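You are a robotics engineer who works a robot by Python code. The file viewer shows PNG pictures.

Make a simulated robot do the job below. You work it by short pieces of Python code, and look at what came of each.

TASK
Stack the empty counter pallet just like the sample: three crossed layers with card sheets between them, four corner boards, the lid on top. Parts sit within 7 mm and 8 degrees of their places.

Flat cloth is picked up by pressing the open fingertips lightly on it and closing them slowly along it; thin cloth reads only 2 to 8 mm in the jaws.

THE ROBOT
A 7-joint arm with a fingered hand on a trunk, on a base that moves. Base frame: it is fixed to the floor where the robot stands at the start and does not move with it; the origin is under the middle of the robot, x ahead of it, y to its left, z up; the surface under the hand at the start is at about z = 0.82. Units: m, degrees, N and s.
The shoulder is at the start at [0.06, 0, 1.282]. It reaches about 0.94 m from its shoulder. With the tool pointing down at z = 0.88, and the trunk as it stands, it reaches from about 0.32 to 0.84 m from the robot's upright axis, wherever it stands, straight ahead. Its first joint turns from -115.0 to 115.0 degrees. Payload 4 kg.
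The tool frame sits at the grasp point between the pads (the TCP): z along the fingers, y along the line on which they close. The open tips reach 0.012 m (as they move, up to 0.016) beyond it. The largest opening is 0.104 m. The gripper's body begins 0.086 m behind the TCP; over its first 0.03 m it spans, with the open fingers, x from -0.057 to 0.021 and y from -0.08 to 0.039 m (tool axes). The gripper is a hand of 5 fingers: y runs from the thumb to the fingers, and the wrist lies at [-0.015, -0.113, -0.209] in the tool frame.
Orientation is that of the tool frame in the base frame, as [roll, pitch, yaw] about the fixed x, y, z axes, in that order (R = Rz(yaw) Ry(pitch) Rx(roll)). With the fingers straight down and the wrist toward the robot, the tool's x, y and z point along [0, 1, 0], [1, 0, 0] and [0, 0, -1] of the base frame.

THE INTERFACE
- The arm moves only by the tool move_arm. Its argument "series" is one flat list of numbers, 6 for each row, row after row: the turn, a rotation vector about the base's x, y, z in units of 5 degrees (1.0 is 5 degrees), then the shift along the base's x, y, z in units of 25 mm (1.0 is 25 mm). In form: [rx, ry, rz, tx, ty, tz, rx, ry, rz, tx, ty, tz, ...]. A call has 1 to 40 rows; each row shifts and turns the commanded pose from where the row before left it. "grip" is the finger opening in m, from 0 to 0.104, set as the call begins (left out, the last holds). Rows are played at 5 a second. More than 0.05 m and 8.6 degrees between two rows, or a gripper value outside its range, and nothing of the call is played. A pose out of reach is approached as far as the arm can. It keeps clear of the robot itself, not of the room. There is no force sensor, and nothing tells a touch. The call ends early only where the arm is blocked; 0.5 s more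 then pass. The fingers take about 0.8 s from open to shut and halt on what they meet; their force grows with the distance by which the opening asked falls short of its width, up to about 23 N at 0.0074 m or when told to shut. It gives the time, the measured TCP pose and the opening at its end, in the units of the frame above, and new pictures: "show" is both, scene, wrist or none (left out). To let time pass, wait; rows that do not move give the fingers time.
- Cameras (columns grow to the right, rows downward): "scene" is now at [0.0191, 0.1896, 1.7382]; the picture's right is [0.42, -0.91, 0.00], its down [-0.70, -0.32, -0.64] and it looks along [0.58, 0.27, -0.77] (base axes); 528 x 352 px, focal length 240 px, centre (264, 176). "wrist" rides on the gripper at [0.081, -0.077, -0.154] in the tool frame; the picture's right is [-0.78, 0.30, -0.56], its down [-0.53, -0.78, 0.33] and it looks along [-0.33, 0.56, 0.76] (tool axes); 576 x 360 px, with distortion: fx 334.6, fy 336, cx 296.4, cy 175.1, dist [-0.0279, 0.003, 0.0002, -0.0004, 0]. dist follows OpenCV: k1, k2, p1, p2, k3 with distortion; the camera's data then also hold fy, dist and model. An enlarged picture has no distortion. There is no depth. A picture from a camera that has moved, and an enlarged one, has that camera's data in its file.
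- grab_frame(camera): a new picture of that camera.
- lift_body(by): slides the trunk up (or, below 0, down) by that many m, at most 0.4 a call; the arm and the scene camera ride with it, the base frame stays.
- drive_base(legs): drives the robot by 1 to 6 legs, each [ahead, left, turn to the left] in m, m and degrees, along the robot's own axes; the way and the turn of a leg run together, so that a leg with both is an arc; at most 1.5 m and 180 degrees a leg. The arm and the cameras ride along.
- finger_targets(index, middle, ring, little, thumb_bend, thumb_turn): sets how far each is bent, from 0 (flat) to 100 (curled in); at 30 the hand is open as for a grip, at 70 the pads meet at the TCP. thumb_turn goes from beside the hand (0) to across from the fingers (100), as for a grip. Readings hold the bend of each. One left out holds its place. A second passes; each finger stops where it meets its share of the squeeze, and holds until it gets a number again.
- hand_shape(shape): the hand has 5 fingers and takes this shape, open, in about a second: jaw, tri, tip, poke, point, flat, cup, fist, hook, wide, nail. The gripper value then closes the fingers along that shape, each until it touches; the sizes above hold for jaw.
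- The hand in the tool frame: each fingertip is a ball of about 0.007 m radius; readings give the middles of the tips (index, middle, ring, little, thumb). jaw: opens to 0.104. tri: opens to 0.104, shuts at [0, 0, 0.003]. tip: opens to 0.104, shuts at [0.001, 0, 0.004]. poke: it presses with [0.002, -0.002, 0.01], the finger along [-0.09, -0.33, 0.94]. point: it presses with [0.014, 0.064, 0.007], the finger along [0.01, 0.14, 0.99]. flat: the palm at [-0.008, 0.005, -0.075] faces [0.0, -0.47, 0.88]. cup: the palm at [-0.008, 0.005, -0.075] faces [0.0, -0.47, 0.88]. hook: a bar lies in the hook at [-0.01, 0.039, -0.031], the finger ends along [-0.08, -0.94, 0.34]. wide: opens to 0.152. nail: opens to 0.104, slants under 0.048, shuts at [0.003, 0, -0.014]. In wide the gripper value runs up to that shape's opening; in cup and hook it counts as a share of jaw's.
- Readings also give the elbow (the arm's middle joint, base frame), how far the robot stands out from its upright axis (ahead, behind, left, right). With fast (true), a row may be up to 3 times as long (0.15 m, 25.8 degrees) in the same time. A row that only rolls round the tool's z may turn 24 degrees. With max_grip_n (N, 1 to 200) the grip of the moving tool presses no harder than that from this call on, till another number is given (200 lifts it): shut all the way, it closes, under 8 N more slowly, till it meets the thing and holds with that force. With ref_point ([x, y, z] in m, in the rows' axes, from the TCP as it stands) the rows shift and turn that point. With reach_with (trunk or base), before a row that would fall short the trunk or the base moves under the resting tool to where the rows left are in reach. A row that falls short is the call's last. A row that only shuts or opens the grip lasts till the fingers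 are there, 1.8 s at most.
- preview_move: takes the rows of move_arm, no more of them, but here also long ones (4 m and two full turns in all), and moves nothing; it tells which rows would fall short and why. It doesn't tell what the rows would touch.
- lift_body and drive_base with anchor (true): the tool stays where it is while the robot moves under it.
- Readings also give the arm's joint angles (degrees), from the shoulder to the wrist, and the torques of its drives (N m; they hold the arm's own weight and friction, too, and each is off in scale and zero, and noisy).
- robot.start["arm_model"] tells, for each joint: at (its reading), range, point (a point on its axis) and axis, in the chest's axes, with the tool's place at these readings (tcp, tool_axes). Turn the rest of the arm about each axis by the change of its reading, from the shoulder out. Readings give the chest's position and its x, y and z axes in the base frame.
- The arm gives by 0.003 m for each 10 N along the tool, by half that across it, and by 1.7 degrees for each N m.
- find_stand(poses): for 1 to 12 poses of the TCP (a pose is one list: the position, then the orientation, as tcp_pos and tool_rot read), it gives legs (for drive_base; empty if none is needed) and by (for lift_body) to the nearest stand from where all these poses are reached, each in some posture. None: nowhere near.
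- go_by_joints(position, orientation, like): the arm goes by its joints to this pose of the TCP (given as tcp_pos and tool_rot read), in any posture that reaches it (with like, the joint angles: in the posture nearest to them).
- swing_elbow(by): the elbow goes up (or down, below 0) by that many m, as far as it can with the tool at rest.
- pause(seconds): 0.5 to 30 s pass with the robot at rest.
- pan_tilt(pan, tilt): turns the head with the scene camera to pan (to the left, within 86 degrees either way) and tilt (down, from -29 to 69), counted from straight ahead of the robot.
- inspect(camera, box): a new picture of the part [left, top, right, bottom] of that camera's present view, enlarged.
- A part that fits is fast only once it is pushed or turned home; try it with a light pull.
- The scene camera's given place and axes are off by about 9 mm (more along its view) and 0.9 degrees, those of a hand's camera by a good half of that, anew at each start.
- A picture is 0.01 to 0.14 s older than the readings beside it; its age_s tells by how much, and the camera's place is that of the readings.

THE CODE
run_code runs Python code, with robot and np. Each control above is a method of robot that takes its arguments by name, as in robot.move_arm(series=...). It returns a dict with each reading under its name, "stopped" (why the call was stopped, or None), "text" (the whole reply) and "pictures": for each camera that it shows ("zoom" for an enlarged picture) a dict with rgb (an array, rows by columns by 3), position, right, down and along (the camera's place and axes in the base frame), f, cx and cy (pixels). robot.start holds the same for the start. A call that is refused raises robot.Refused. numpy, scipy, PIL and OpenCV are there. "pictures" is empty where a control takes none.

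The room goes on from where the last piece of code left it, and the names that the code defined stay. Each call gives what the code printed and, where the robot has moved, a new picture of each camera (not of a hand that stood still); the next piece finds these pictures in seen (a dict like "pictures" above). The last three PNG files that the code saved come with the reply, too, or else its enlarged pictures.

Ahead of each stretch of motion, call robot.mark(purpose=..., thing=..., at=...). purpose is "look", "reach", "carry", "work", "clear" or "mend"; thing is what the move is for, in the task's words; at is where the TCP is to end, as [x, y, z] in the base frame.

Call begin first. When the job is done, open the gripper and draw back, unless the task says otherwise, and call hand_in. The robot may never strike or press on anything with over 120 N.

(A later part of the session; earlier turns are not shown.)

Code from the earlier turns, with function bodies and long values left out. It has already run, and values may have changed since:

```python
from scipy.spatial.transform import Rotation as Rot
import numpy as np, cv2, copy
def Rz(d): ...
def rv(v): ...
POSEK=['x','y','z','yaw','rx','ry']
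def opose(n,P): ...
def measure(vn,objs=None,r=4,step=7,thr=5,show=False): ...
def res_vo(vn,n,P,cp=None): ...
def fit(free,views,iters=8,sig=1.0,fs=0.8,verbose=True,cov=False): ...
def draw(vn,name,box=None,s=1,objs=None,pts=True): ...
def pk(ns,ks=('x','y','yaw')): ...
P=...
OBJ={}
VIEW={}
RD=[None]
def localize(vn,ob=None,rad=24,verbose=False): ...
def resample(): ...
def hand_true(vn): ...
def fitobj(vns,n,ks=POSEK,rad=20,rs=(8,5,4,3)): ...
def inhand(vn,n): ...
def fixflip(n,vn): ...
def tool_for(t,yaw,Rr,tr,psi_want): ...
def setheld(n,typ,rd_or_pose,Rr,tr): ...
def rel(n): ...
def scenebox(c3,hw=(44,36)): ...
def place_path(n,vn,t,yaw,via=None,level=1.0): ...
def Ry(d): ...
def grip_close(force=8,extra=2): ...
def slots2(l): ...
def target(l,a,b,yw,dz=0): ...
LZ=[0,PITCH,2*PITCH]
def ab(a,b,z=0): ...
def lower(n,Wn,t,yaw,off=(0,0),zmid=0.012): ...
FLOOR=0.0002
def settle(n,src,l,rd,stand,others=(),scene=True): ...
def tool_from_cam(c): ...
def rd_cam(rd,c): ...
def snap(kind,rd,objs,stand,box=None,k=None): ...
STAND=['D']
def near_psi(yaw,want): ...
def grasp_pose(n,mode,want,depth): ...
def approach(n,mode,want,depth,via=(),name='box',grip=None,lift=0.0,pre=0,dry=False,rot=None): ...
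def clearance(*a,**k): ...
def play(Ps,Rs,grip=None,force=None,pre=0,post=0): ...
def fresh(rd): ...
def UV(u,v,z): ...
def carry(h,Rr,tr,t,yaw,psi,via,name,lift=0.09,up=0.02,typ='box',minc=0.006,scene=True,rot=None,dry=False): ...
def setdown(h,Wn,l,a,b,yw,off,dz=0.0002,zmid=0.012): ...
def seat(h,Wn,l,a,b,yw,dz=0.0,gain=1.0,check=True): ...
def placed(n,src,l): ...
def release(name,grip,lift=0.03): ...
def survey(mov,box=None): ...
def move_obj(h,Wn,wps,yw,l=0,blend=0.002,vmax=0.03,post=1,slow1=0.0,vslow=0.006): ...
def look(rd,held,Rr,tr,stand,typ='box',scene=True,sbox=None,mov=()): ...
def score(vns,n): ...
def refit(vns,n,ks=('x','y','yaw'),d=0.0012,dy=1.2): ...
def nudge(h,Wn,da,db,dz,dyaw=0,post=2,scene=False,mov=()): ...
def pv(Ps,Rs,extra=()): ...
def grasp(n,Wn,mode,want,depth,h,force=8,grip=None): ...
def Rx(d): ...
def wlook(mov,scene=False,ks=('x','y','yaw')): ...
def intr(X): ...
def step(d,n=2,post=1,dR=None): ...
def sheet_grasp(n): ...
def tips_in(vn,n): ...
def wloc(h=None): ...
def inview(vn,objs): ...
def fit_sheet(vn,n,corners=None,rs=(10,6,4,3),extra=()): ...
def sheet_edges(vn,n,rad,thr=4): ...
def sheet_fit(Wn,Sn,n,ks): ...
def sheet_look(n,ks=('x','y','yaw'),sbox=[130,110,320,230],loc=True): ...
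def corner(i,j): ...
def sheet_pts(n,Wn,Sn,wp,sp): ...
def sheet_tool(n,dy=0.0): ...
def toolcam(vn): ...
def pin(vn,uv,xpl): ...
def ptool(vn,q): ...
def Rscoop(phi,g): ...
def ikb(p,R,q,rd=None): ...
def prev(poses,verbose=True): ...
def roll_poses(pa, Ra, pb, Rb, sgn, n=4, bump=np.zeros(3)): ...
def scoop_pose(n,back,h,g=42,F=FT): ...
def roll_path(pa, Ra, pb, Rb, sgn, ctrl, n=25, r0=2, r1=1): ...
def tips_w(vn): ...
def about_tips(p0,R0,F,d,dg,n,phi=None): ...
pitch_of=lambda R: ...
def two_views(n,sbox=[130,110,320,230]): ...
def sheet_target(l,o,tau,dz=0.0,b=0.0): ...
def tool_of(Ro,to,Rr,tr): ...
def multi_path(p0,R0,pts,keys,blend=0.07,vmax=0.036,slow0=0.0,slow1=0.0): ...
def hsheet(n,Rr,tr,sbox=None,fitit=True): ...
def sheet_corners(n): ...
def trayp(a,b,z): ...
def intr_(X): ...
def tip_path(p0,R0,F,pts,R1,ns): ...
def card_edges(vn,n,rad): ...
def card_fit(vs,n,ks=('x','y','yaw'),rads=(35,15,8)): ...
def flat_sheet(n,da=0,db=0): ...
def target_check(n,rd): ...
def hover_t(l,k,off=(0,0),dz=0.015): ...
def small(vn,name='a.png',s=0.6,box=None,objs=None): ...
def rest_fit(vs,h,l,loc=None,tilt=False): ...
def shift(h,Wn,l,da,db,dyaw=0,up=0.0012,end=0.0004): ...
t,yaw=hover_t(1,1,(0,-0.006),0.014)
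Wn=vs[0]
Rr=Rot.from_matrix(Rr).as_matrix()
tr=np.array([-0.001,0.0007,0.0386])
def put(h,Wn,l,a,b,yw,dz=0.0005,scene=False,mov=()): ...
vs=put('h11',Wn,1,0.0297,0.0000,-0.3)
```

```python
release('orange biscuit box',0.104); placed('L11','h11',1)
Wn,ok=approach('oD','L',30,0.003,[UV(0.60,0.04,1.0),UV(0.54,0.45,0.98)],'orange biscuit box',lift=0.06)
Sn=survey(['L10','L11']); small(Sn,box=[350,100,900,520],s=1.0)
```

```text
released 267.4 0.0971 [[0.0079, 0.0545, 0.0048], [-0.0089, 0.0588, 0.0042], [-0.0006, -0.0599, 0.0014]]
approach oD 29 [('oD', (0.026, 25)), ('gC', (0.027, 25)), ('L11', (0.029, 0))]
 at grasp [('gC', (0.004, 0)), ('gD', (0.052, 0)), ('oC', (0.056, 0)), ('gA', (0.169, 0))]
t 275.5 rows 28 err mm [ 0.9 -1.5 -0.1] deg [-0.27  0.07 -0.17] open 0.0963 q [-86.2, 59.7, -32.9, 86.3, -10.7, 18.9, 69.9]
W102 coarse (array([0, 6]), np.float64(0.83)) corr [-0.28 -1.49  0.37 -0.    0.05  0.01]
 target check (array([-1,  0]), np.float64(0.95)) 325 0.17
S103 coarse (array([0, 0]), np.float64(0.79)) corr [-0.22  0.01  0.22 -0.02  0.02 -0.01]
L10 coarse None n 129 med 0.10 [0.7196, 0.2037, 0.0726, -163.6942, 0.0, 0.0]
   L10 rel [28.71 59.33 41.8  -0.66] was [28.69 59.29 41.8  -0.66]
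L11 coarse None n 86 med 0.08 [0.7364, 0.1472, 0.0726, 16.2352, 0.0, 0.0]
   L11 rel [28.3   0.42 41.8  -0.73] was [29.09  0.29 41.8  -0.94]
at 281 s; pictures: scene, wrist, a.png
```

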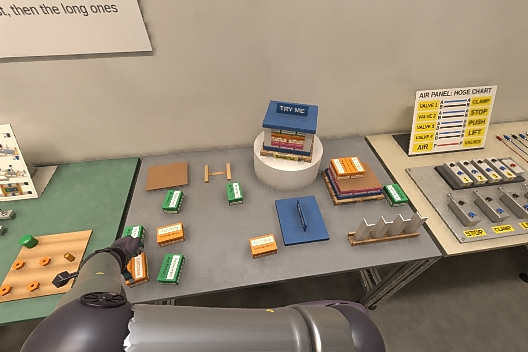

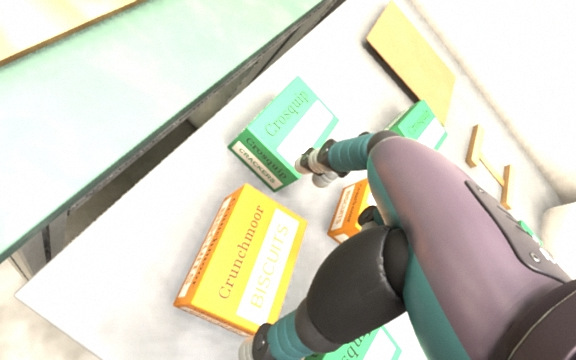

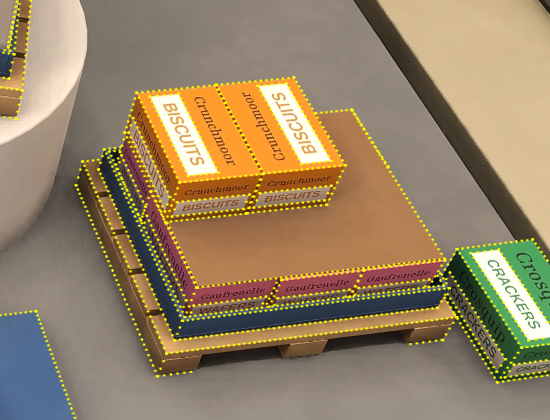

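```python
Rr,tr=grasp('oD',Wn,'L',30,0.003,'h12',grip=0.098)
t,yaw=hover_t(1,2,(0,-0.005),0.014)
vs=carry('h12',Rr,tr,t,yaw,17,[UV(0.54,0.45,0.98),UV(0.60,0.0,1.0)],'orange biscuit box',up=0.055,minc=0.004,scene=False); small(vs[0])
```

```text
t 284.4 rows 5 err mm [-0.  -0.8 -2.5] deg [ 0.34 -0.38  0.23] open 0.0985 q [-87.1, 65.8, -33.8, 85.0, -9.6, 15.0, 72.6]
 open tips [[0.0096, 0.0565, 0.0043], [-0.0087, 0.0559, 0.0035], [-0.0005, -0.0569, 0.0018]]
closed t 286.1 open 0.0833 tips [[0.008, 0.0495, 0.004], [-0.0085, 0.0492, 0.0043], [-0.0002, -0.0482, 0.0028]]
h12 coarse (array([10,  8]), np.float64(0.84)) n 233 med 0.24 [0.2249, 0.8716, 0.0005, 30.0686, 0.6345, 0.2858]
 in hand [-1.3  0.7 35.8] [[-0.005, 1.0, -0.011], [1.0, 0.005, 0.003], [0.003, -0.011, -1.0]]
carry 31 [('L11', (0.005, 27)), ('gC', (0.014, 0)), ('s2b', (0.014, 29)), ('L02', (0.016, 29))]
t 293.4 rows 30 err mm [-1.9  2.3  1.8] deg [ 0.09 -0.19  0.05] open 0.0835 q [27.6, 71.3, -34.3, 48.5, -105.6, -50.9, 104.3]
 elbow [0.3856, 0.2358, 1.2829]
W105 coarse (array([ 3, -2]), np.float64(0.95)) corr [-1.02  0.43  0.76  0.   -0.02 -0.02]
h12 coarse (array([1, 0]), np.float64(0.83)) n 160 med 0.20 [0.7539, 0.0884, 0.0884, 17.1401, 0.583, -0.103]
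h12 rel [ 27.89 -61.02  57.54   0.18   0.53  -0.27]
at 293 s; pictures: scene, wrist, a.png
```

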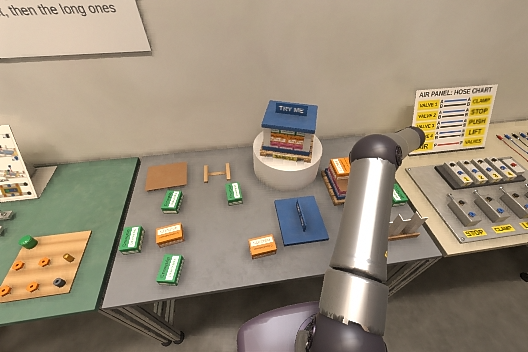

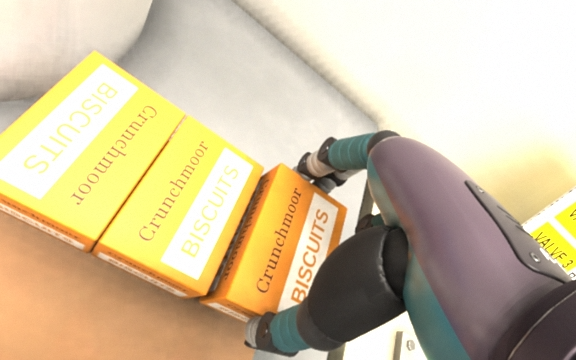

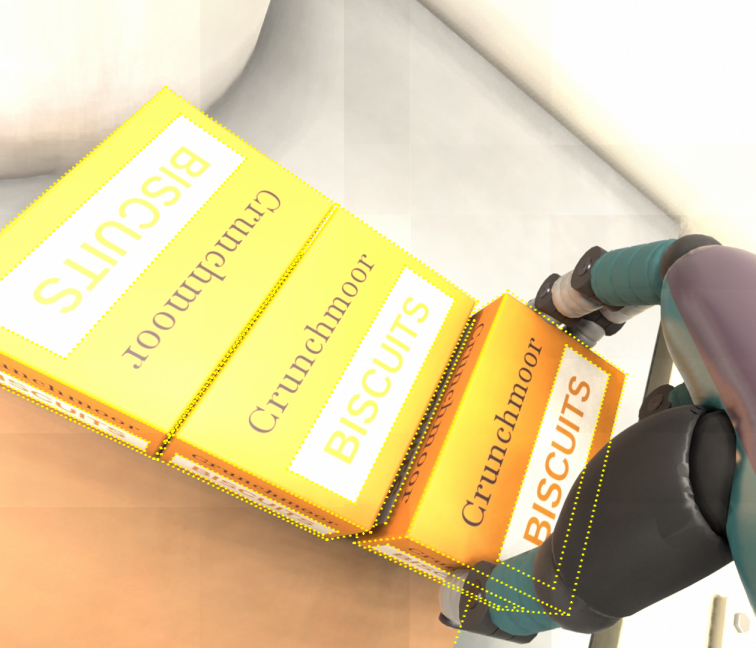

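```python
vs=put('h12',vs[0],1,0.0295,-0.0582,-0.3); small(vs[0],box=[150,300,1100,1080],s=0.7)
```

```text
t 294.6 rows 5 err mm [ 1.  -1.1  0.2] deg [-0.04  0.52 -0.11] open 0.0835 q [27.0, 72.9, -34.5, 48.0, -105.4, -49.6, 104.9]
W106 coarse (array([1, 0]), np.float64(0.92)) corr [-0.41  0.27  0.25  0.02  0.08 -0.02]
h12 coarse (array([-1, -1]), np.float64(0.86)) n 103 med 0.07 [0.7557, 0.0912, 0.0723, 16.6619, -0.3947, 0.3671]
h12 rel [ 30.39 -58.83  41.43  -0.3   -0.27   0.47]
h12 resting [ 30.47 -58.47  41.8   -0.2 ] sd [0.08, 0.09] [[-0.53, 0.25, 0.17, 0.02, 0.12, -0.03]]
   wanted 29.5 -58.2
at 295 s; pictures: scene, wrist, a.png
```

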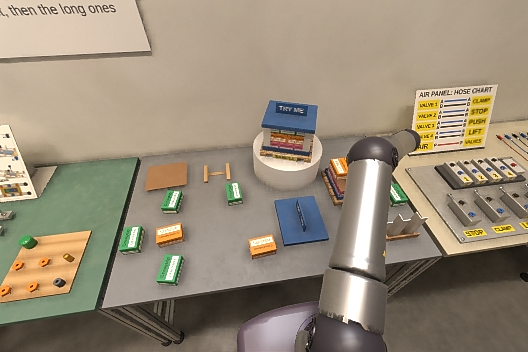

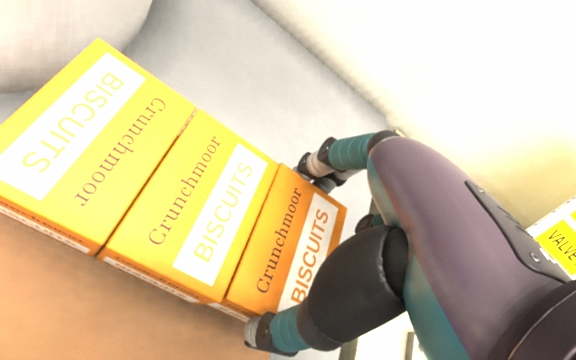

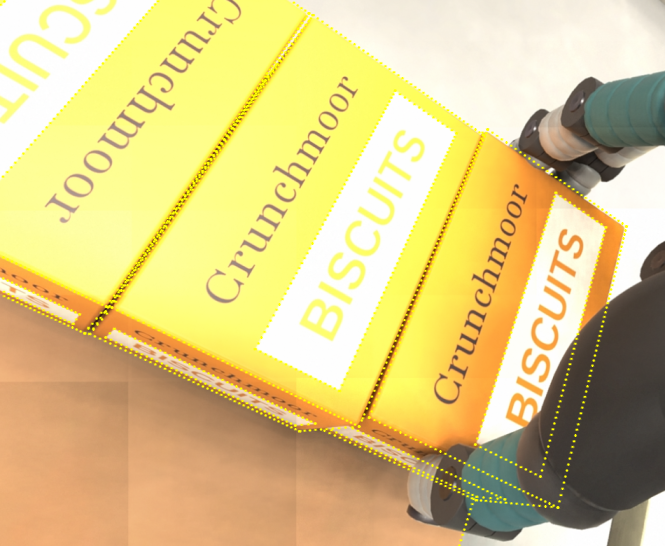

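```python
release('orange biscuit box',0.104); placed('L12','h12',1)
Wn,ok=approach('oE','L',110,0.003,[UV(0.60,0.0,1.0),UV(0.52,0.25,0.98)],'orange biscuit box',lift=0.06)
Sn=survey(['L10','L11','L12']); small(Sn,box=[350,100,900,520],s=1.0)
```

```text
released 299.8 0.0983 [[0.0086, 0.0586, 0.0023], [-0.0089, 0.0595, 0.005], [0.0, -0.0594, 0.002]]
approach oE 22 [('L12', (0.027, 0)), ('oE', (0.028, 18)), ('L11', (0.033, 0)), ('L10', (0.05, 3))]
 at grasp [('lid', (0.019, 0)), ('gB', (0.172, 0)), ('ped', (0.188, 0)), ('b0', (0.196, 0))]
t 305.3 rows 21 err mm [ 0.2  1.  -0.6] deg [0.33 0.24 0.05] open 0.0984 q [-2.5, 43.0, -9.3, 115.1, -117.9, -50.7, 27.5]
W107 coarse (array([-1, -2]), np.float64(0.91)) corr [ 0.37  0.15 -0.59 -0.08 -0.01 -0.01]
 target check (array([0, 0]), np.float64(0.91)) 322 0.2
S108 coarse (array([-1,  0]), np.float64(0.77)) corr [-0.11  0.14  0.01 -0.    0.02  0.  ]
numpy/_core/fromnumeric.py:3860: RuntimeWarning: Mean of empty slice.
  return _methods._mean(a, axis=axis, dtype=dtype,
numpy/_core/_methods.py:144: RuntimeWarning: invalid value encountered in scalar divide
  ret = ret.dtype.type(ret / rcount)
L10 coarse None n 0 med nan [0.7196, 0.2037, 0.0726, -163.6942, 0.0, 0.0]
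   L10 rel [28.71 59.33 41.8  -0.66] was [28.71 59.33 41.8  -0.66]
L11 coarse None n 0 med nan [0.7364, 0.1472, 0.0726, 16.2352, 0.0, 0.0]
   L11 rel [28.3   0.42 41.8  -0.73] was [28.3   0.42 41.8  -0.73]
L12 coarse None n 0 med nan [0.7557, 0.0915, 0.0726, 16.7622, 0.0, 0.0]
   L12 rel [ 30.47 -58.47  41.8   -0.2 ] was [ 30.47 -58.47  41.8   -0.2 ]
at 305 s; pictures: scene, wrist, a.png
```

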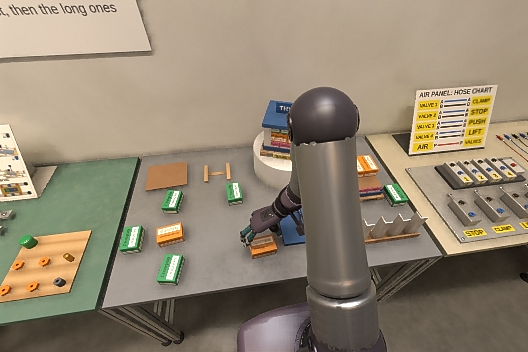

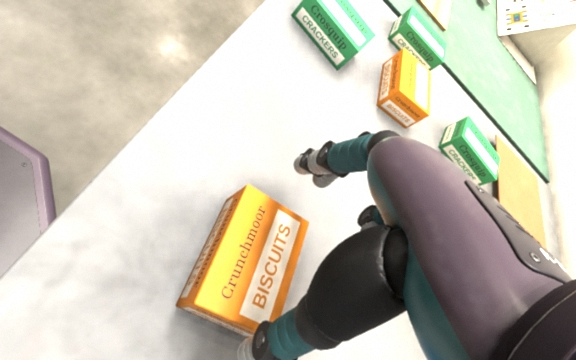

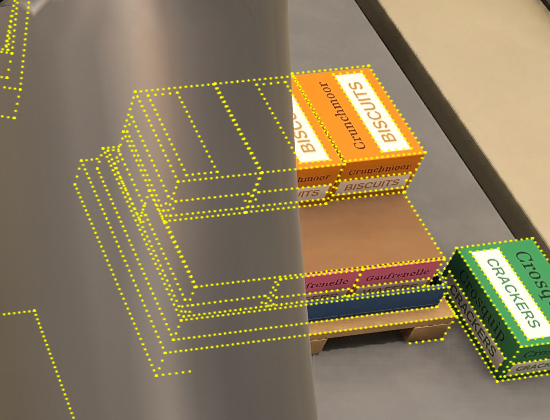

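```python
def bump(n,da,db):
    d=ab(da,db); P[n+'.x']+=d[0]; P[n+'.y']+=d[1]
bump('L12',-0.0007,0)
Rr,tr=grasp('oE',Wn,'L',110,0.003,'h13')
t,yaw=hover_t(1,3,(-0.007,0.0),0.014)
vs=carry('h13',Rr,tr,t,yaw,107,[UV(0.57,0.15,0.98)],'orange biscuit box',up=0.04,minc=0.004,scene=False); small(vs[0])
```

```text
t 306.8 rows 5 err mm [-0.5  0.6 -1.6] deg [-0.24 -0.2  -0.15] open 0.0984 q [-1.5, 49.6, -7.5, 113.5, -113.8, -47.1, 22.1]
 open tips [[0.0086, 0.0586, 0.0023], [-0.0089, 0.0595, 0.005], [0.0, -0.0594, 0.002]]
closed t 308.4 open 0.0807 tips [[0.0094, 0.0503, 0.0043], [-0.0094, 0.0502, 0.0035], [0.0001, -0.0477, 0.003]]
h13 coarse (array([ 3, -3]), np.float64(0.74)) n 224 med 0.27 [0.3655, 0.4795, -0.0003, 112.4913, 0.0967, 0.1392]
 in hand [ 0.4  1.7 35.4] [[0.009, 1.0, -0.004], [1.0, -0.009, -0.006], [-0.006, -0.004, -1.0]]
carry 18 [('L10', (0.007, 16)), ('L11', (0.007, 16)), ('s2b', (0.014, 16)), ('L00', (0.016, 16))]
t 313.1 rows 17 err mm [0.2 0.8 1.6] deg [-0.04  0.31  0.45] open 0.08 q [32.4, 78.0, -21.9, 29.3, -131.4, -100.5, 45.9]
 elbow [0.3889, 0.2091, 1.2479]
W110 coarse (array([3, 3]), np.float64(0.82)) corr [-0.95 -0.18  0.36  0.1   0.04 -0.05]
h13 coarse (array([4, 0]), np.float64(0.78)) n 241 med 0.35 [0.6483, 0.1664, 0.0869, 107.1069, -0.0717, 0.4596]
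h13 rel [-50.44  44.43  56.07   0.14   0.07   0.46]
at 313 s; pictures: scene, wrist, a.png
```

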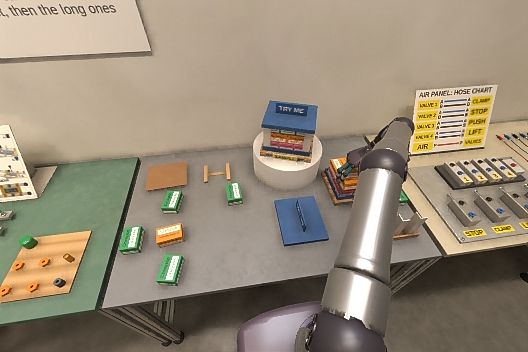

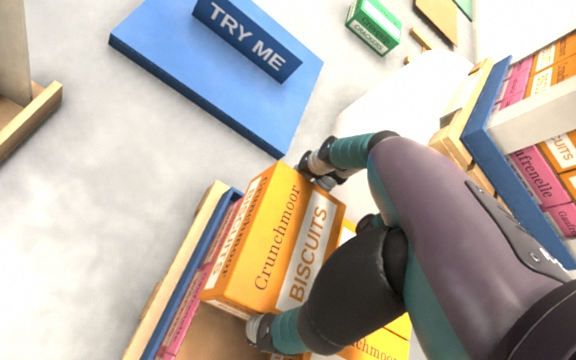

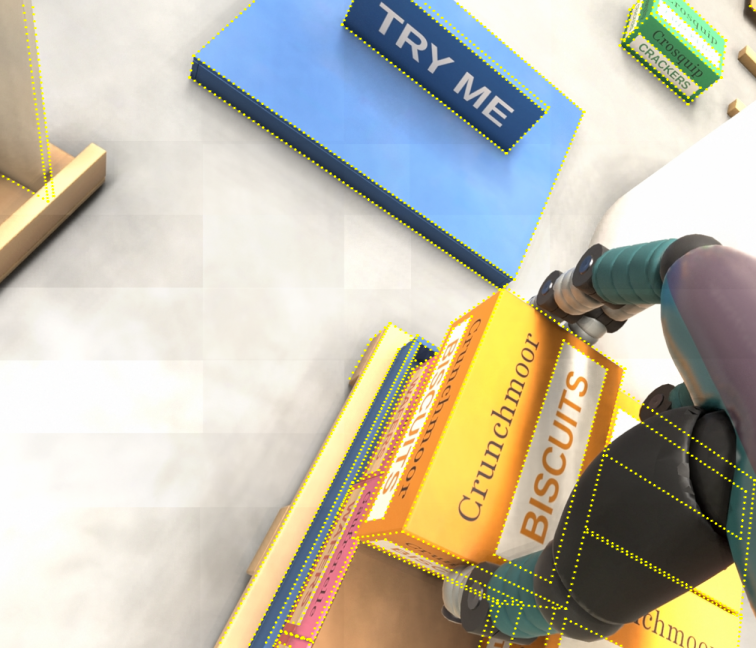

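```python
vs=put('h13',vs[0],1,-0.0444,0.0444,90); small(vs[0],box=[300,400,1260,1080],s=0.9)
```

```text
t 314.5 rows 5 err mm [ 1.4 -0.1 -0.1] deg [ 0.    0.19 -0.34] open 0.08 q [32.7, 80.4, -21.8, 26.6, -130.7, -99.8, 46.7]
W111 coarse (array([0, 1]), np.float64(0.83)) corr [-0.73  0.    0.15  0.    0.13  0.02]
h13 coarse (array([1, 0]), np.float64(0.86)) n 237 med 0.37 [0.6546, 0.1679, 0.0729, 106.6117, 0.0852, 0.1264]
h13 rel [-43.95  44.05  42.04  -0.35   0.12   0.1 ]
h13 resting [-43.7   44.27  41.8   -0.41] sd [0.09, 0.12] [[-0.12, -0.2, 0.47, -0.04, 0.02, 0.1]]
   wanted -44.4 44.4
at 315 s; pictures: scene, wrist, a.png
```

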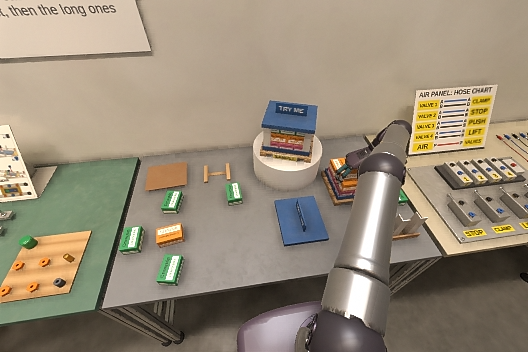

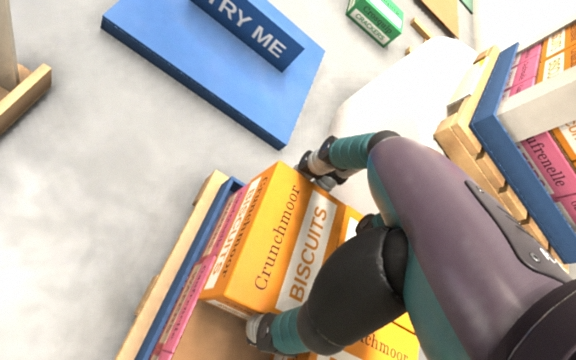

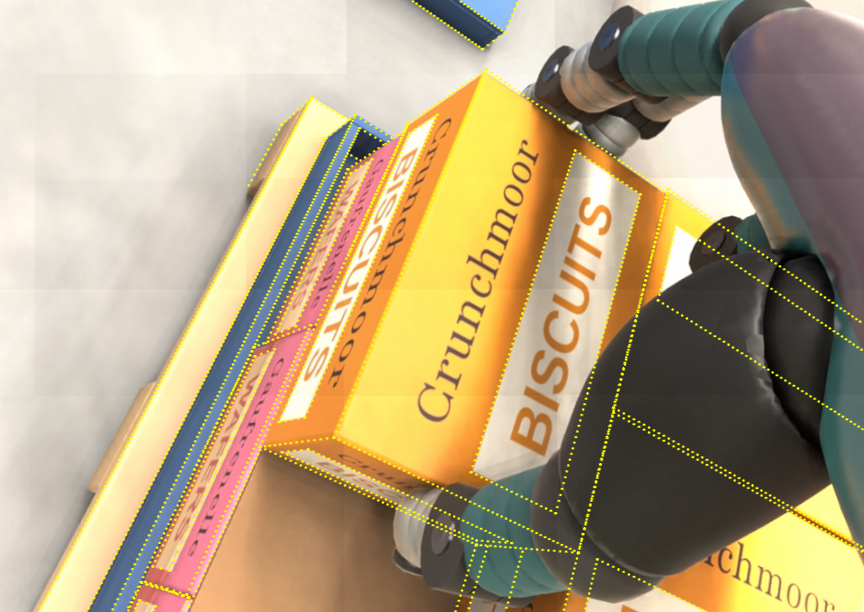

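```python
release('orange biscuit box',0.104); placed('L13','h13',1)
Wn,ok=approach('oC','W',20,-0.001,[UV(0.58,0.12,1.0),UV(0.57,0.45,0.97)],'orange biscuit box',grip=0.074,lift=0.06,pre=0)
Sn=survey(['L10','L11','L12','L13']); small(Sn,box=[350,100,900,520],s=1.0)
```

```text
released 316.0 0.1041 [[0.0085, 0.0589, 0.0034], [-0.0094, 0.0595, 0.004], [0.0, -0.0598, -0.0003]]
approach oC 25 [('L13', (0.029, 0)), ('L10', (0.034, 0)), ('oC', (0.04, 21)), ('gD', (0.04, 21))]
 at grasp [('gD', (0.016, 0)), ('gA', (0.035, 0)), ('gC', (0.079, 0)), ('s1', (0.174, 0))]
t 322.1 rows 24 err mm [-0.3  0.  -1. ] deg [-0.14 -0.18  0.3 ] open 0.0751 q [-66.3, 55.9, -25.9, 89.2, -25.7, 12.5, 71.5]
W112 coarse (array([-3,  7]), np.float64(0.86)) corr [ 0.2  -2.03  0.03 -0.13  0.07  0.15]
 target check (array([-1,  0]), np.float64(0.95)) 300 0.2
S113 coarse (array([0, 0]), np.float64(0.78)) corr [-0.31  0.15  0.19 -0.01  0.02 -0.01]
L10 coarse None n 93 med 0.08 [0.7197, 0.2037, 0.0726, -163.6547, 0.0, 0.0]
   L10 rel [28.81 59.32 41.8  -0.62] was [28.71 59.33 41.8  -0.66]
L11 coarse None n 58 med 0.12 [0.7365, 0.1473, 0.0726, 16.2433, 0.0, 0.0]
   L11 rel [28.41  0.5  41.8  -0.72] was [28.3   0.42 41.8  -0.73]
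L12 coarse None n 84 med 0.06 [0.7546, 0.0913, 0.0726, 16.6528, 0.0, 0.0]
   L12 rel [ 29.42 -58.4   41.8   -0.31] was [ 29.77 -58.47  41.8   -0.2 ]
L13 coarse None n 120 med 0.23 [0.6542, 0.1686, 0.0726, 106.3715, 0.0, 0.0]
   L13 rel [-44.09  44.82  41.8   -0.59] was [-43.7   44.27  41.8   -0.41]
at 322 s; pictures: scene, wrist, a.png
```

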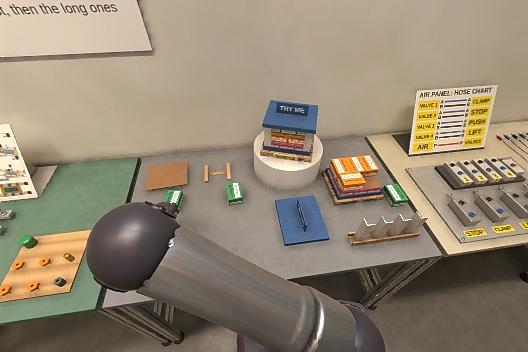

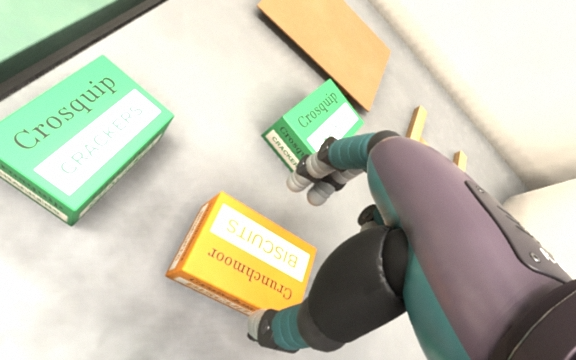

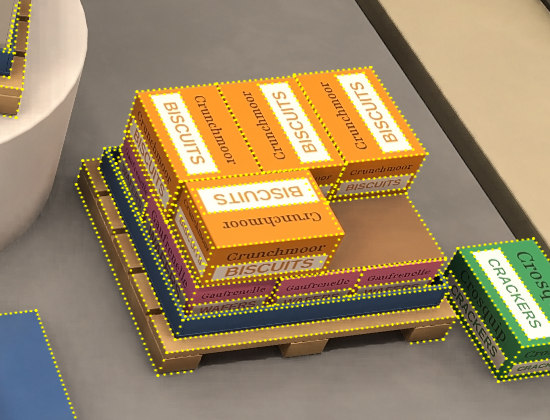

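```python
Rr,tr=grasp('oC',Wn,'W',20,-0.001,'h14')
t,yaw=hover_t(1,4,(-0.008,-0.005),0.022)
vs=carry('h14',Rr,tr,t,yaw,17,[UV(0.57,0.42,0.98),UV(0.58,0.0,1.0)],'orange biscuit box',up=0.045,minc=0.004,scene=False); small(vs[0])
print(tips_in(vs[0],'h14')[[0,1,4]])
```

```text
t 323.6 rows 5 err mm [-0.8 -1.6  0.8] deg [-0.23 -0.22 -0.3 ] open 0.0751 q [-67.7, 61.8, -27.9, 87.8, -24.2, 9.3, 74.2]
 open tips [[0.0091, 0.0446, 0.0041], [-0.009, 0.044, 0.0033], [0.0001, -0.0457, 0.0027]]
closed t 325.6 open 0.0518 tips [[0.0081, 0.0312, 0.0037], [-0.009, 0.0308, 0.0039], [-0.0001, -0.0363, 0.0034]]
h14 coarse (array([-10,  13]), np.float64(0.84)) n 249 med 0.21 [0.3589, 0.8141, -0.0008, 115.1361, 0.2509, 0.321]
 in hand [ 1.  -2.8 41.7] [[1.0, 0.002, -0.012], [0.002, -1.0, 0.005], [-0.012, -0.005, -1.0]]
carry 27 [('L11', (0.007, 24)), ('L13', (0.007, 25)), ('L12', (0.009, 25)), ('s2b', (0.022, 25))]
t 332.1 rows 26 err mm [ 1.7  1.2 -0.6] deg [ 0.24 -0.12  0.11] open 0.0509 q [26.8, 60.7, -33.3, 69.3, -101.1, -49.9, 89.3]
 elbow [0.36, 0.2492, 1.3424]
W115 coarse (array([5, 1]), np.float64(0.82)) corr [-0.61 -1.07 -0.06 -0.14 -0.08 -0.13]
h14 coarse (array([ 1, -1]), np.float64(0.79)) n 240 med 0.21 [0.6761, 0.0782, 0.0946, 107.0416, -0.7028, 0.0839]
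h14 rel [-49.57 -47.98  63.73   0.08  -0.65   0.29]
[[  7.9 -33.3  38.6]
 [ -9.2 -32.9  38.4]
 [ -0.6  34.2  38.1]]
at 332 s; pictures: scene, wrist, a.png
```

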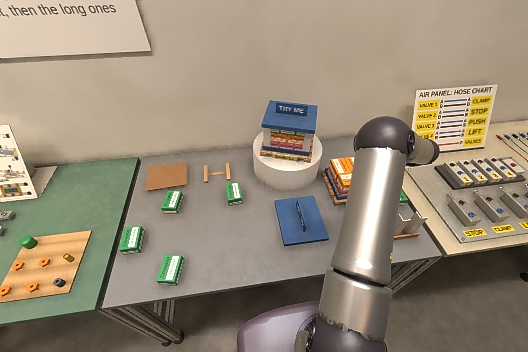

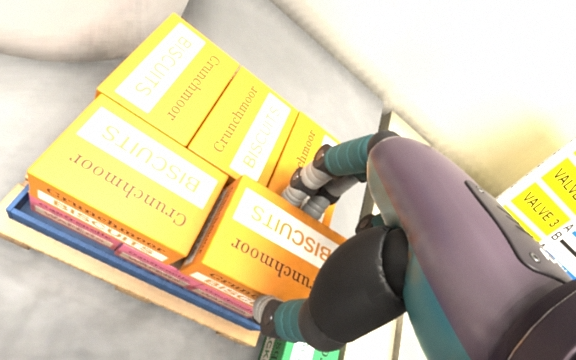

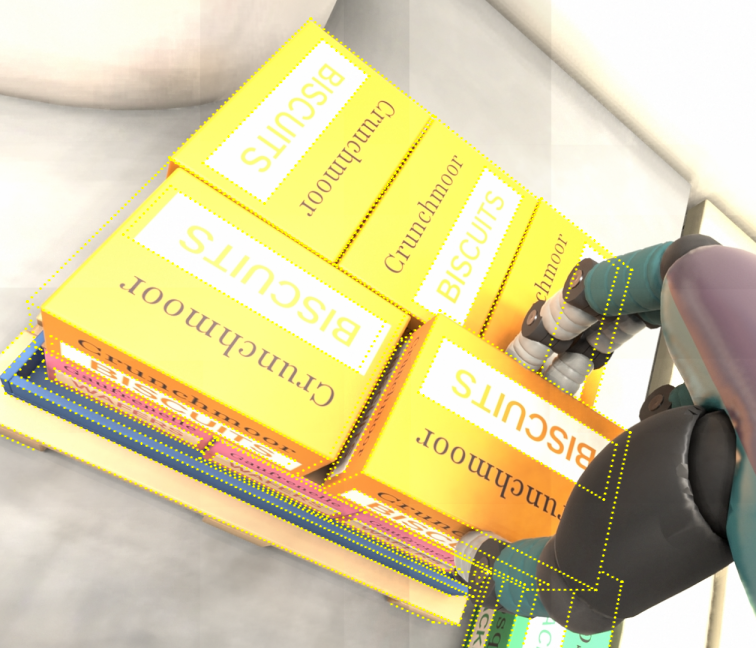

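```python
Wn=vs[0]
bump('L13',0,-0.002); refit(Wn,'L13'); 
localize(Wn,[o for o in VIEW[Wn]['objs'] if o in('tray','L10','L11','L12','L00','L01','L02','gE')],rad=8); refit(Wn,'L13'); fitobj(Wn,'h14',rad=0,rs=(5,4,3)); print(rel('h14'))
draw(Wn,'a.png',box=[0,150,900,950],s=1.3)
```

```text
L13 rel [-44.14  42.2   41.8   -0.62   0.     0.  ] n 286 med 0.25
W115 coarse (array([0, 0]), np.float64(0.91)) corr [-0.62 -1.05 -0.08 -0.14 -0.08 -0.13]
   L13 rel [-44.15  42.2   41.8   -0.61   0.     0.  ] n 285 med 0.25
h14 coarse None n 219 med 0.17 [0.676, 0.0782, 0.0946, 107.0018, -0.7508, 0.0512]
[-49.59 -48.    63.77   0.04  -0.7    0.27]
at 332 s; pictures: a.png
```

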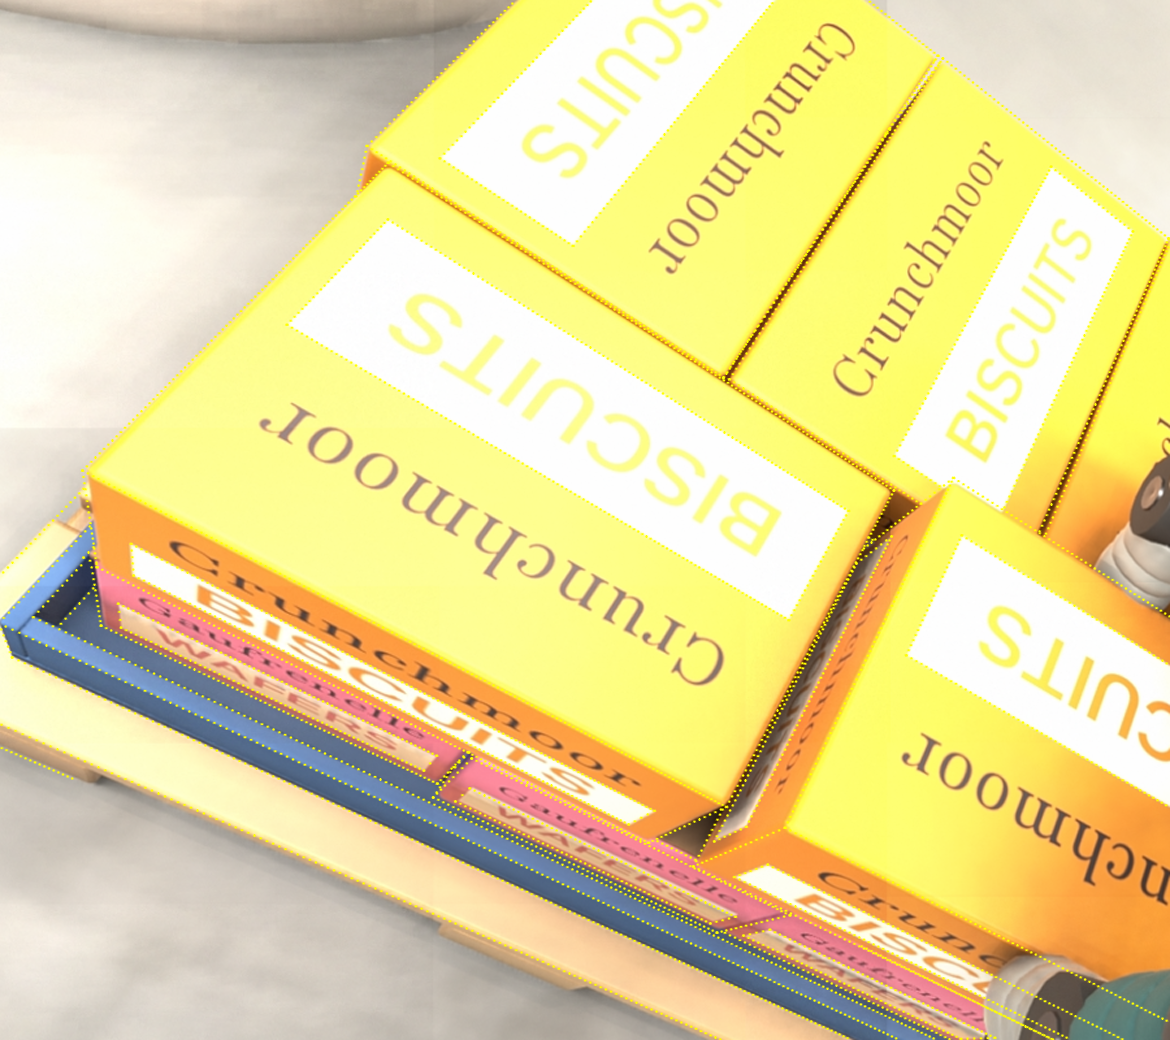

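```python
def tilt_pose(l,aE,b,yw,th,sgn,dz):
    """box with its outer long bottom edge at (aE,b), the inner side raised by th; sgn=+1: the inner side is toward +a"""
    t,yaw=target(l,aE,b,yw,dz); T=rv(ab(0,-sgn*th,0)); return T,t+T@ab(sgn*P['W']/2,0,0),yaw
def tilt_path(h,Wn,l,aE,b,yw,th,sgn,dz=0.0003):
    Rr,tr=inhand(Wn,h); p0,R0=hand_true(Wn); r=rel(h); a0,b0,z0=r[0]/1000-sgn*P['W']/2,r[1]/1000,r[2]/1000-LZ[l]-FLOOR; Ps=[p0];Rs=[R0]
    for s,sz,st in ((0.1,0.65,0.4),(0.35,0.35,0.8),(0.7,0.18,1),(1,0.08,1),(1,0,1)):
        T,t,yaw=tilt_pose(l,a0+(aE-a0)*s,b0+(b-b0)*s,yw,th*st,sgn,dz+(z0-dz)*sz); yaw=P[h+'.yaw']+((yaw-P[h+'.yaw']+90)%180-90)
        p,R=tool_of(T@Rz(yaw),t,Rr,tr); Ps.append(p); Rs.append(R)
    return np.array(Ps),Rs,Rr,tr
def box_corners(n):
    Ro,to=opose(n,P); X=intr_(np.array([Ro@np.array([i*P['L']/2,j*P['W']/2,0])+to for i in(-1,1) for j in(-1,1)])); return X[np.lexsort((np.round(X[:,1]/30),np.round(X[:,0]/30)))].round(1).tolist()
Ps,Rs,Rr,tr=tilt_path('h14',Wn,1,-0.0731,-0.0440,90-0.4,10,+1); print(clearance(Ps,Rs,RD[0]))
rd=play(Ps,Rs,post=1); vs=look(rd,'h14',Rr,tr,STAND[0],scene=False,mov=['L13']); print(box_corners('h14'),intr_(tips_w(vs[0])[[0,1,4]]).round(1).tolist()); small(vs[0],box=[0,150,1200,1080],s=0.9)
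```

```text
[('L12', (0.002, 5)), ('L11', (0.005, 5)), ('L13', (0.028, 5)), ('s2b', (0.031, 5))]
t 333.6 rows 6 err mm [-2.2 -1.1  0.3] deg [ 0.16  0.24 -0.09] open 0.0509 q [32.2, 59.8, -25.5, 76.4, -86.5, -47.9, 70.4]
W116 coarse (array([6, 5]), np.float64(0.9)) corr [-1.1  -1.1  -0.21 -0.    0.02 -0.07]
h14 coarse (array([-2,  0]), np.float64(0.84)) n 150 med 0.18 [0.6774, 0.0828, 0.0774, 106.4806, 3.0378, -9.3991]
L13 coarse None n 295 med 0.33 [0.6546, 0.1669, 0.0726, 106.367, 0.0, 0.0]
   L13 rel [-44.21  43.08  41.8   -0.6 ]
h14 rel [-46.98 -43.95  46.58  -0.48   0.16  -9.88]
[[-75.8, -87.1, 41.4], [-75.1, -0.3, 41.8], [-18.8, -87.6, 51.4], [-18.1, -0.8, 51.7]] [[-20.6, -36.5, 90.1], [-21.0, -53.6, 89.8], [-87.1, -44.4, 78.1]]
at 334 s; pictures: scene, wrist, a.png
```

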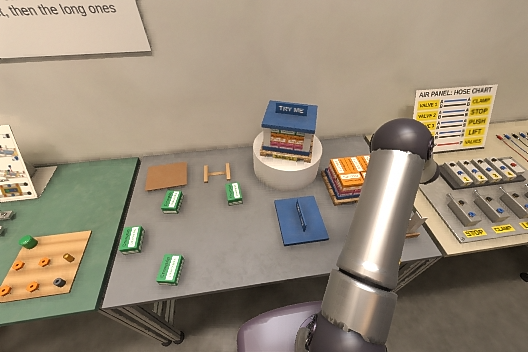

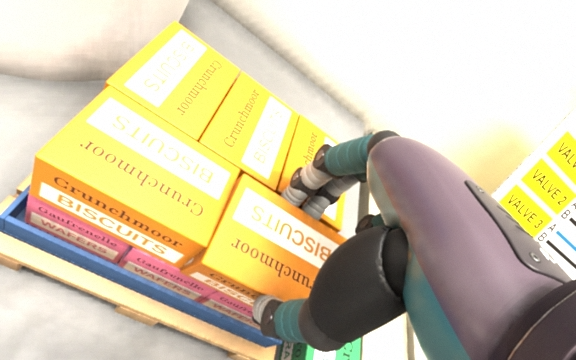

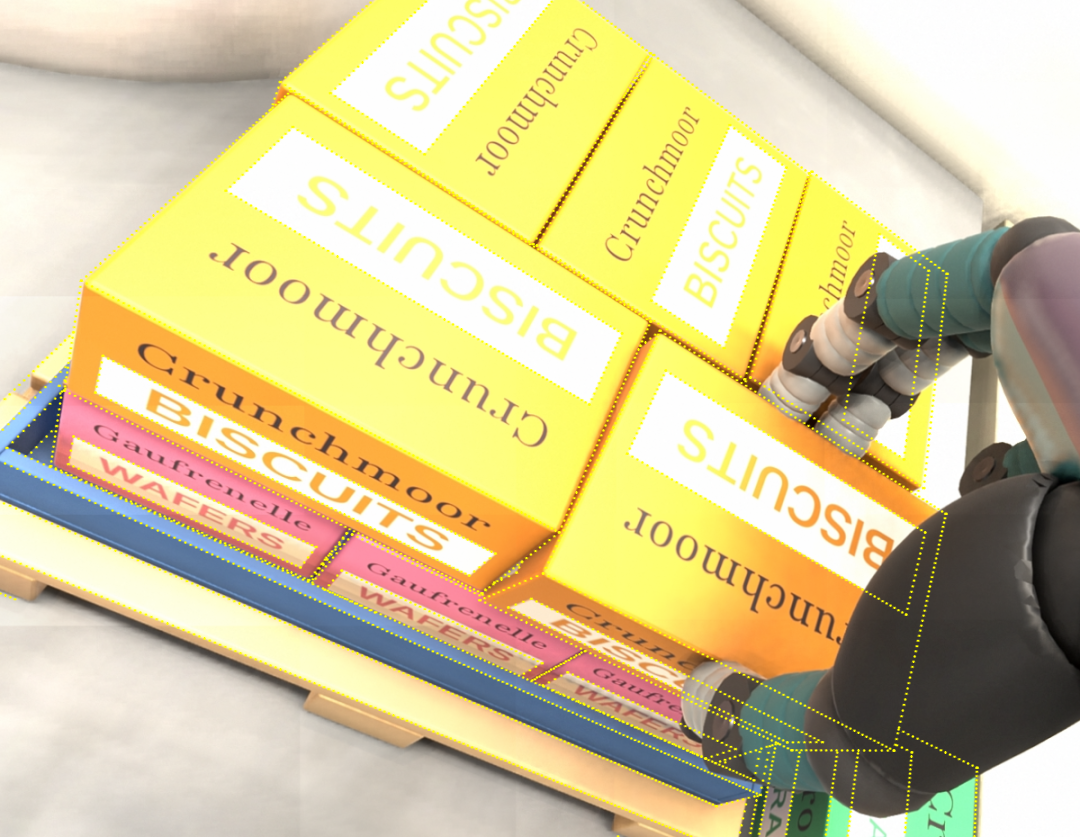

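```python
def shift2(h,Wn,da,db,dz,dyaw=0,up=0.0008,mov=()):
    Rr,tr=inhand(Wn,h); p0,R0=hand_true(Wn); R1=Rz(dyaw)@R0
    Ps=np.array([p0,p0+ab(da*0.5,db*0.5,max(dz,0)+up),p0+ab(da,db,dz)]); rd=play(Ps,[R0,R1,R1],post=1)
    vs=look(rd,h,Rr,tr,STAND[0],OBJ[h],scene=False,mov=mov); print(box_corners(h) if OBJ[h]=='box' else '',intr_(tips_w(vs[0])[[0,1,4]]).round(1).tolist()); return vs
vs=shift2('h14',vs[0],0.0023,0,0.0003,mov=['L13']); small(vs[0],box=[300,400,1200,1080],s=0.7)
```

```text
t 334.3 rows 3 err mm [-0.1  0.6 -0.6] deg [-0.01  0.01 -0.04] open 0.0509 q [32.1, 59.9, -25.5, 76.0, -86.7, -47.8, 70.9]
W117 coarse (array([-1,  0]), np.float64(0.9)) corr [ 0.13 -0.11 -0.34 -0.07  0.11  0.09]
h14 coarse (array([-1,  1]), np.float64(0.77)) n 139 med 0.22 [0.6794, 0.0835, 0.0781, 106.5199, 2.8513, -9.0068]
L13 coarse None n 298 med 0.31 [0.6546, 0.1672, 0.0726, 106.396, 0.0, 0.0]
   L13 rel [-44.14  43.34  41.8   -0.57]
h14 rel [-44.86 -43.88  47.3   -0.44   0.1   -9.45]
[[-73.7, -87.1, 42.4], [-73.1, -0.2, 42.7], [-16.6, -87.5, 51.9], [-16.0, -0.7, 52.2]] [[-18.3, -36.4, 91.0], [-18.7, -53.5, 90.6], [-84.8, -44.3, 78.9]]
at 334 s; pictures: scene, wrist, a.png
```

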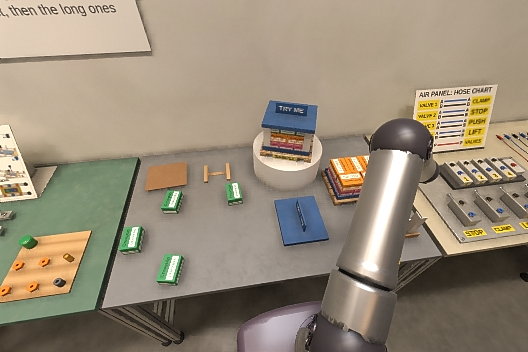

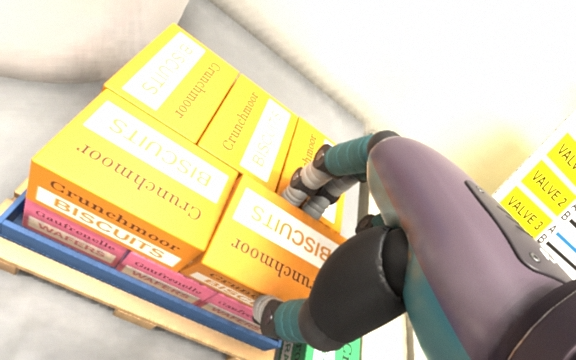

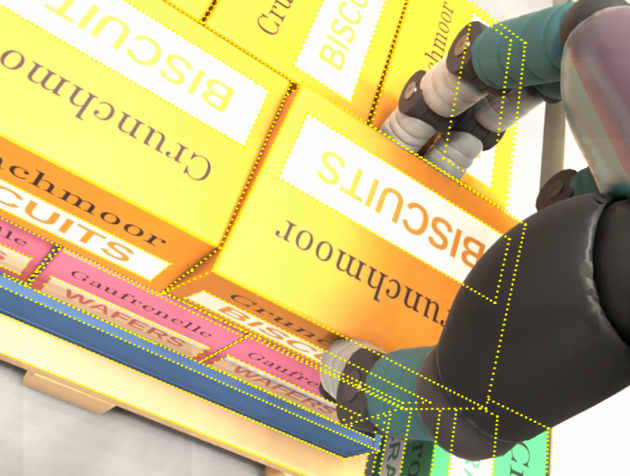

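```python
release('orange biscuit box',0.074); placed('L14','h14',1); bump('L14',0.0004,0)
vs=wlook(['L14','L13']); print(box_corners('L14'),box_corners('L13')); small(vs[0],box=[0,150,1200,1080],s=0.8)
```

```text
released 335.8 0.0748 [[0.009, 0.0442, 0.0038], [-0.0089, 0.0439, 0.0048], [-0.0005, -0.0443, 0.0019]]
W118 coarse (array([-3,  0]), np.float64(0.89)) corr [ 0.2  -0.21 -0.36 -0.09  0.11  0.07]
   L14 rel [-43.1  -44.05  41.8    0.73   0.     0.  ] n 110 med 0.85
   L13 rel [-44.15  43.45  41.8   -0.5    0.     0.  ] n 302 med 0.27
[[-71.5, -87.8, 41.8], [-72.6, -1.0, 41.8], [-13.6, -87.1, 41.8], [-14.7, -0.3, 41.8]] [[-73.5, 0.3, 41.8], [-72.7, 87.1, 41.8], [-15.6, -0.2, 41.8], [-14.8, 86.6, 41.8]]
at 336 s; pictures: scene, wrist, a.png
```

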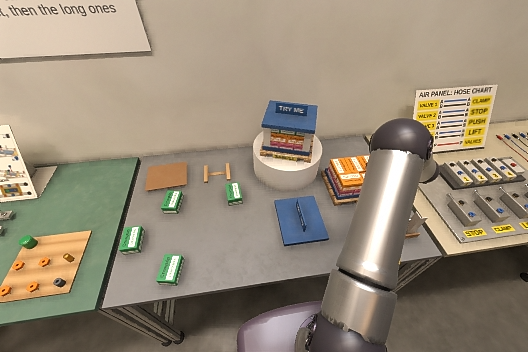

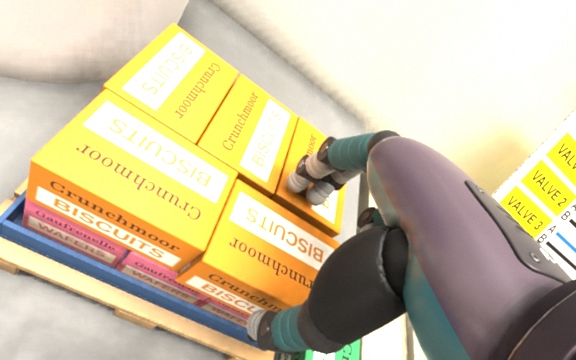

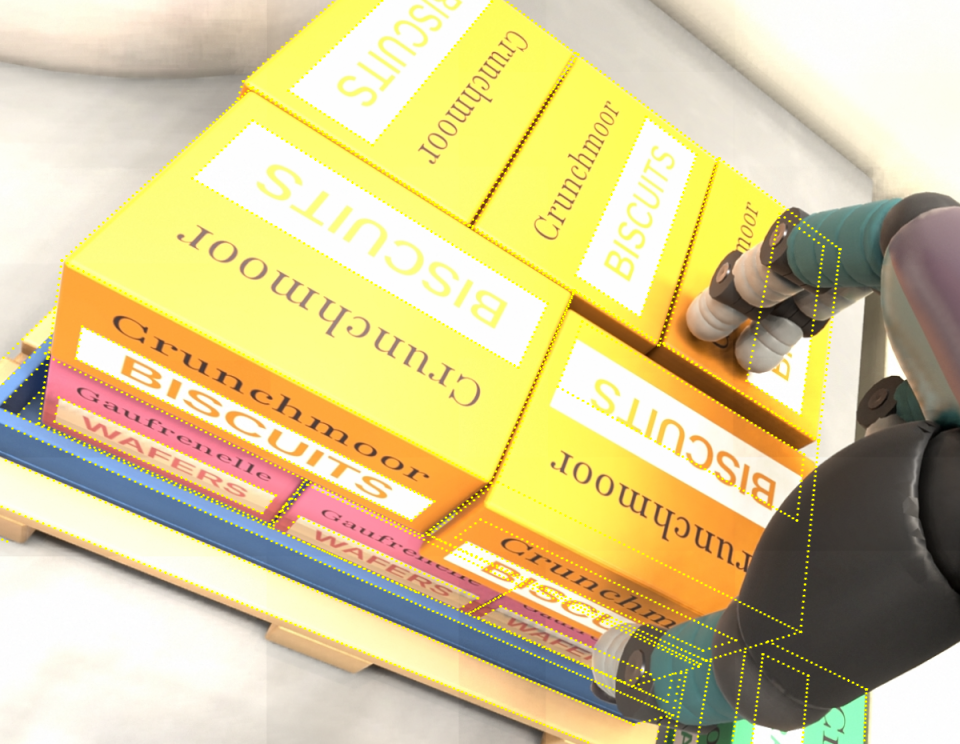

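```python
Wn=vs[0]; bump('L14',-0.006,0); P['L14.yaw']-=0.7; refit(Wn,'L14',d=0.002); print(box_corners('L14'),intr_(tips_w(Wn)[[0,1,4]]).round(1).tolist())
sv={k:P[k] for k in pk(['L14'],POSEK)}; fitobj(Wn,'L14',rad=0,rs=(5,4,3)); print(rel('L14')); P.update(sv)
small(Wn,box=[300,400,1200,1080],s=1.1)
```

```text
L14 rel [-49.75 -43.87  41.8   -0.5    0.     0.  ] n 165 med 0.21
[[-79.1, -87.0, 41.8], [-78.3, -0.2, 41.8], [-21.2, -87.5, 41.8], [-20.4, -0.7, 41.8]] [[-5.6, -35.5, 93.4], [-5.7, -53.4, 92.3], [-93.0, -44.6, 79.1]]
L14 coarse None n 166 med 0.15 [0.6746, 0.0823, 0.0728, 106.5763, 0.2042, 0.0149]
[-49.8  -43.67  41.93  -0.39   0.2   -0.05]
at 336 s; pictures: a.png
```

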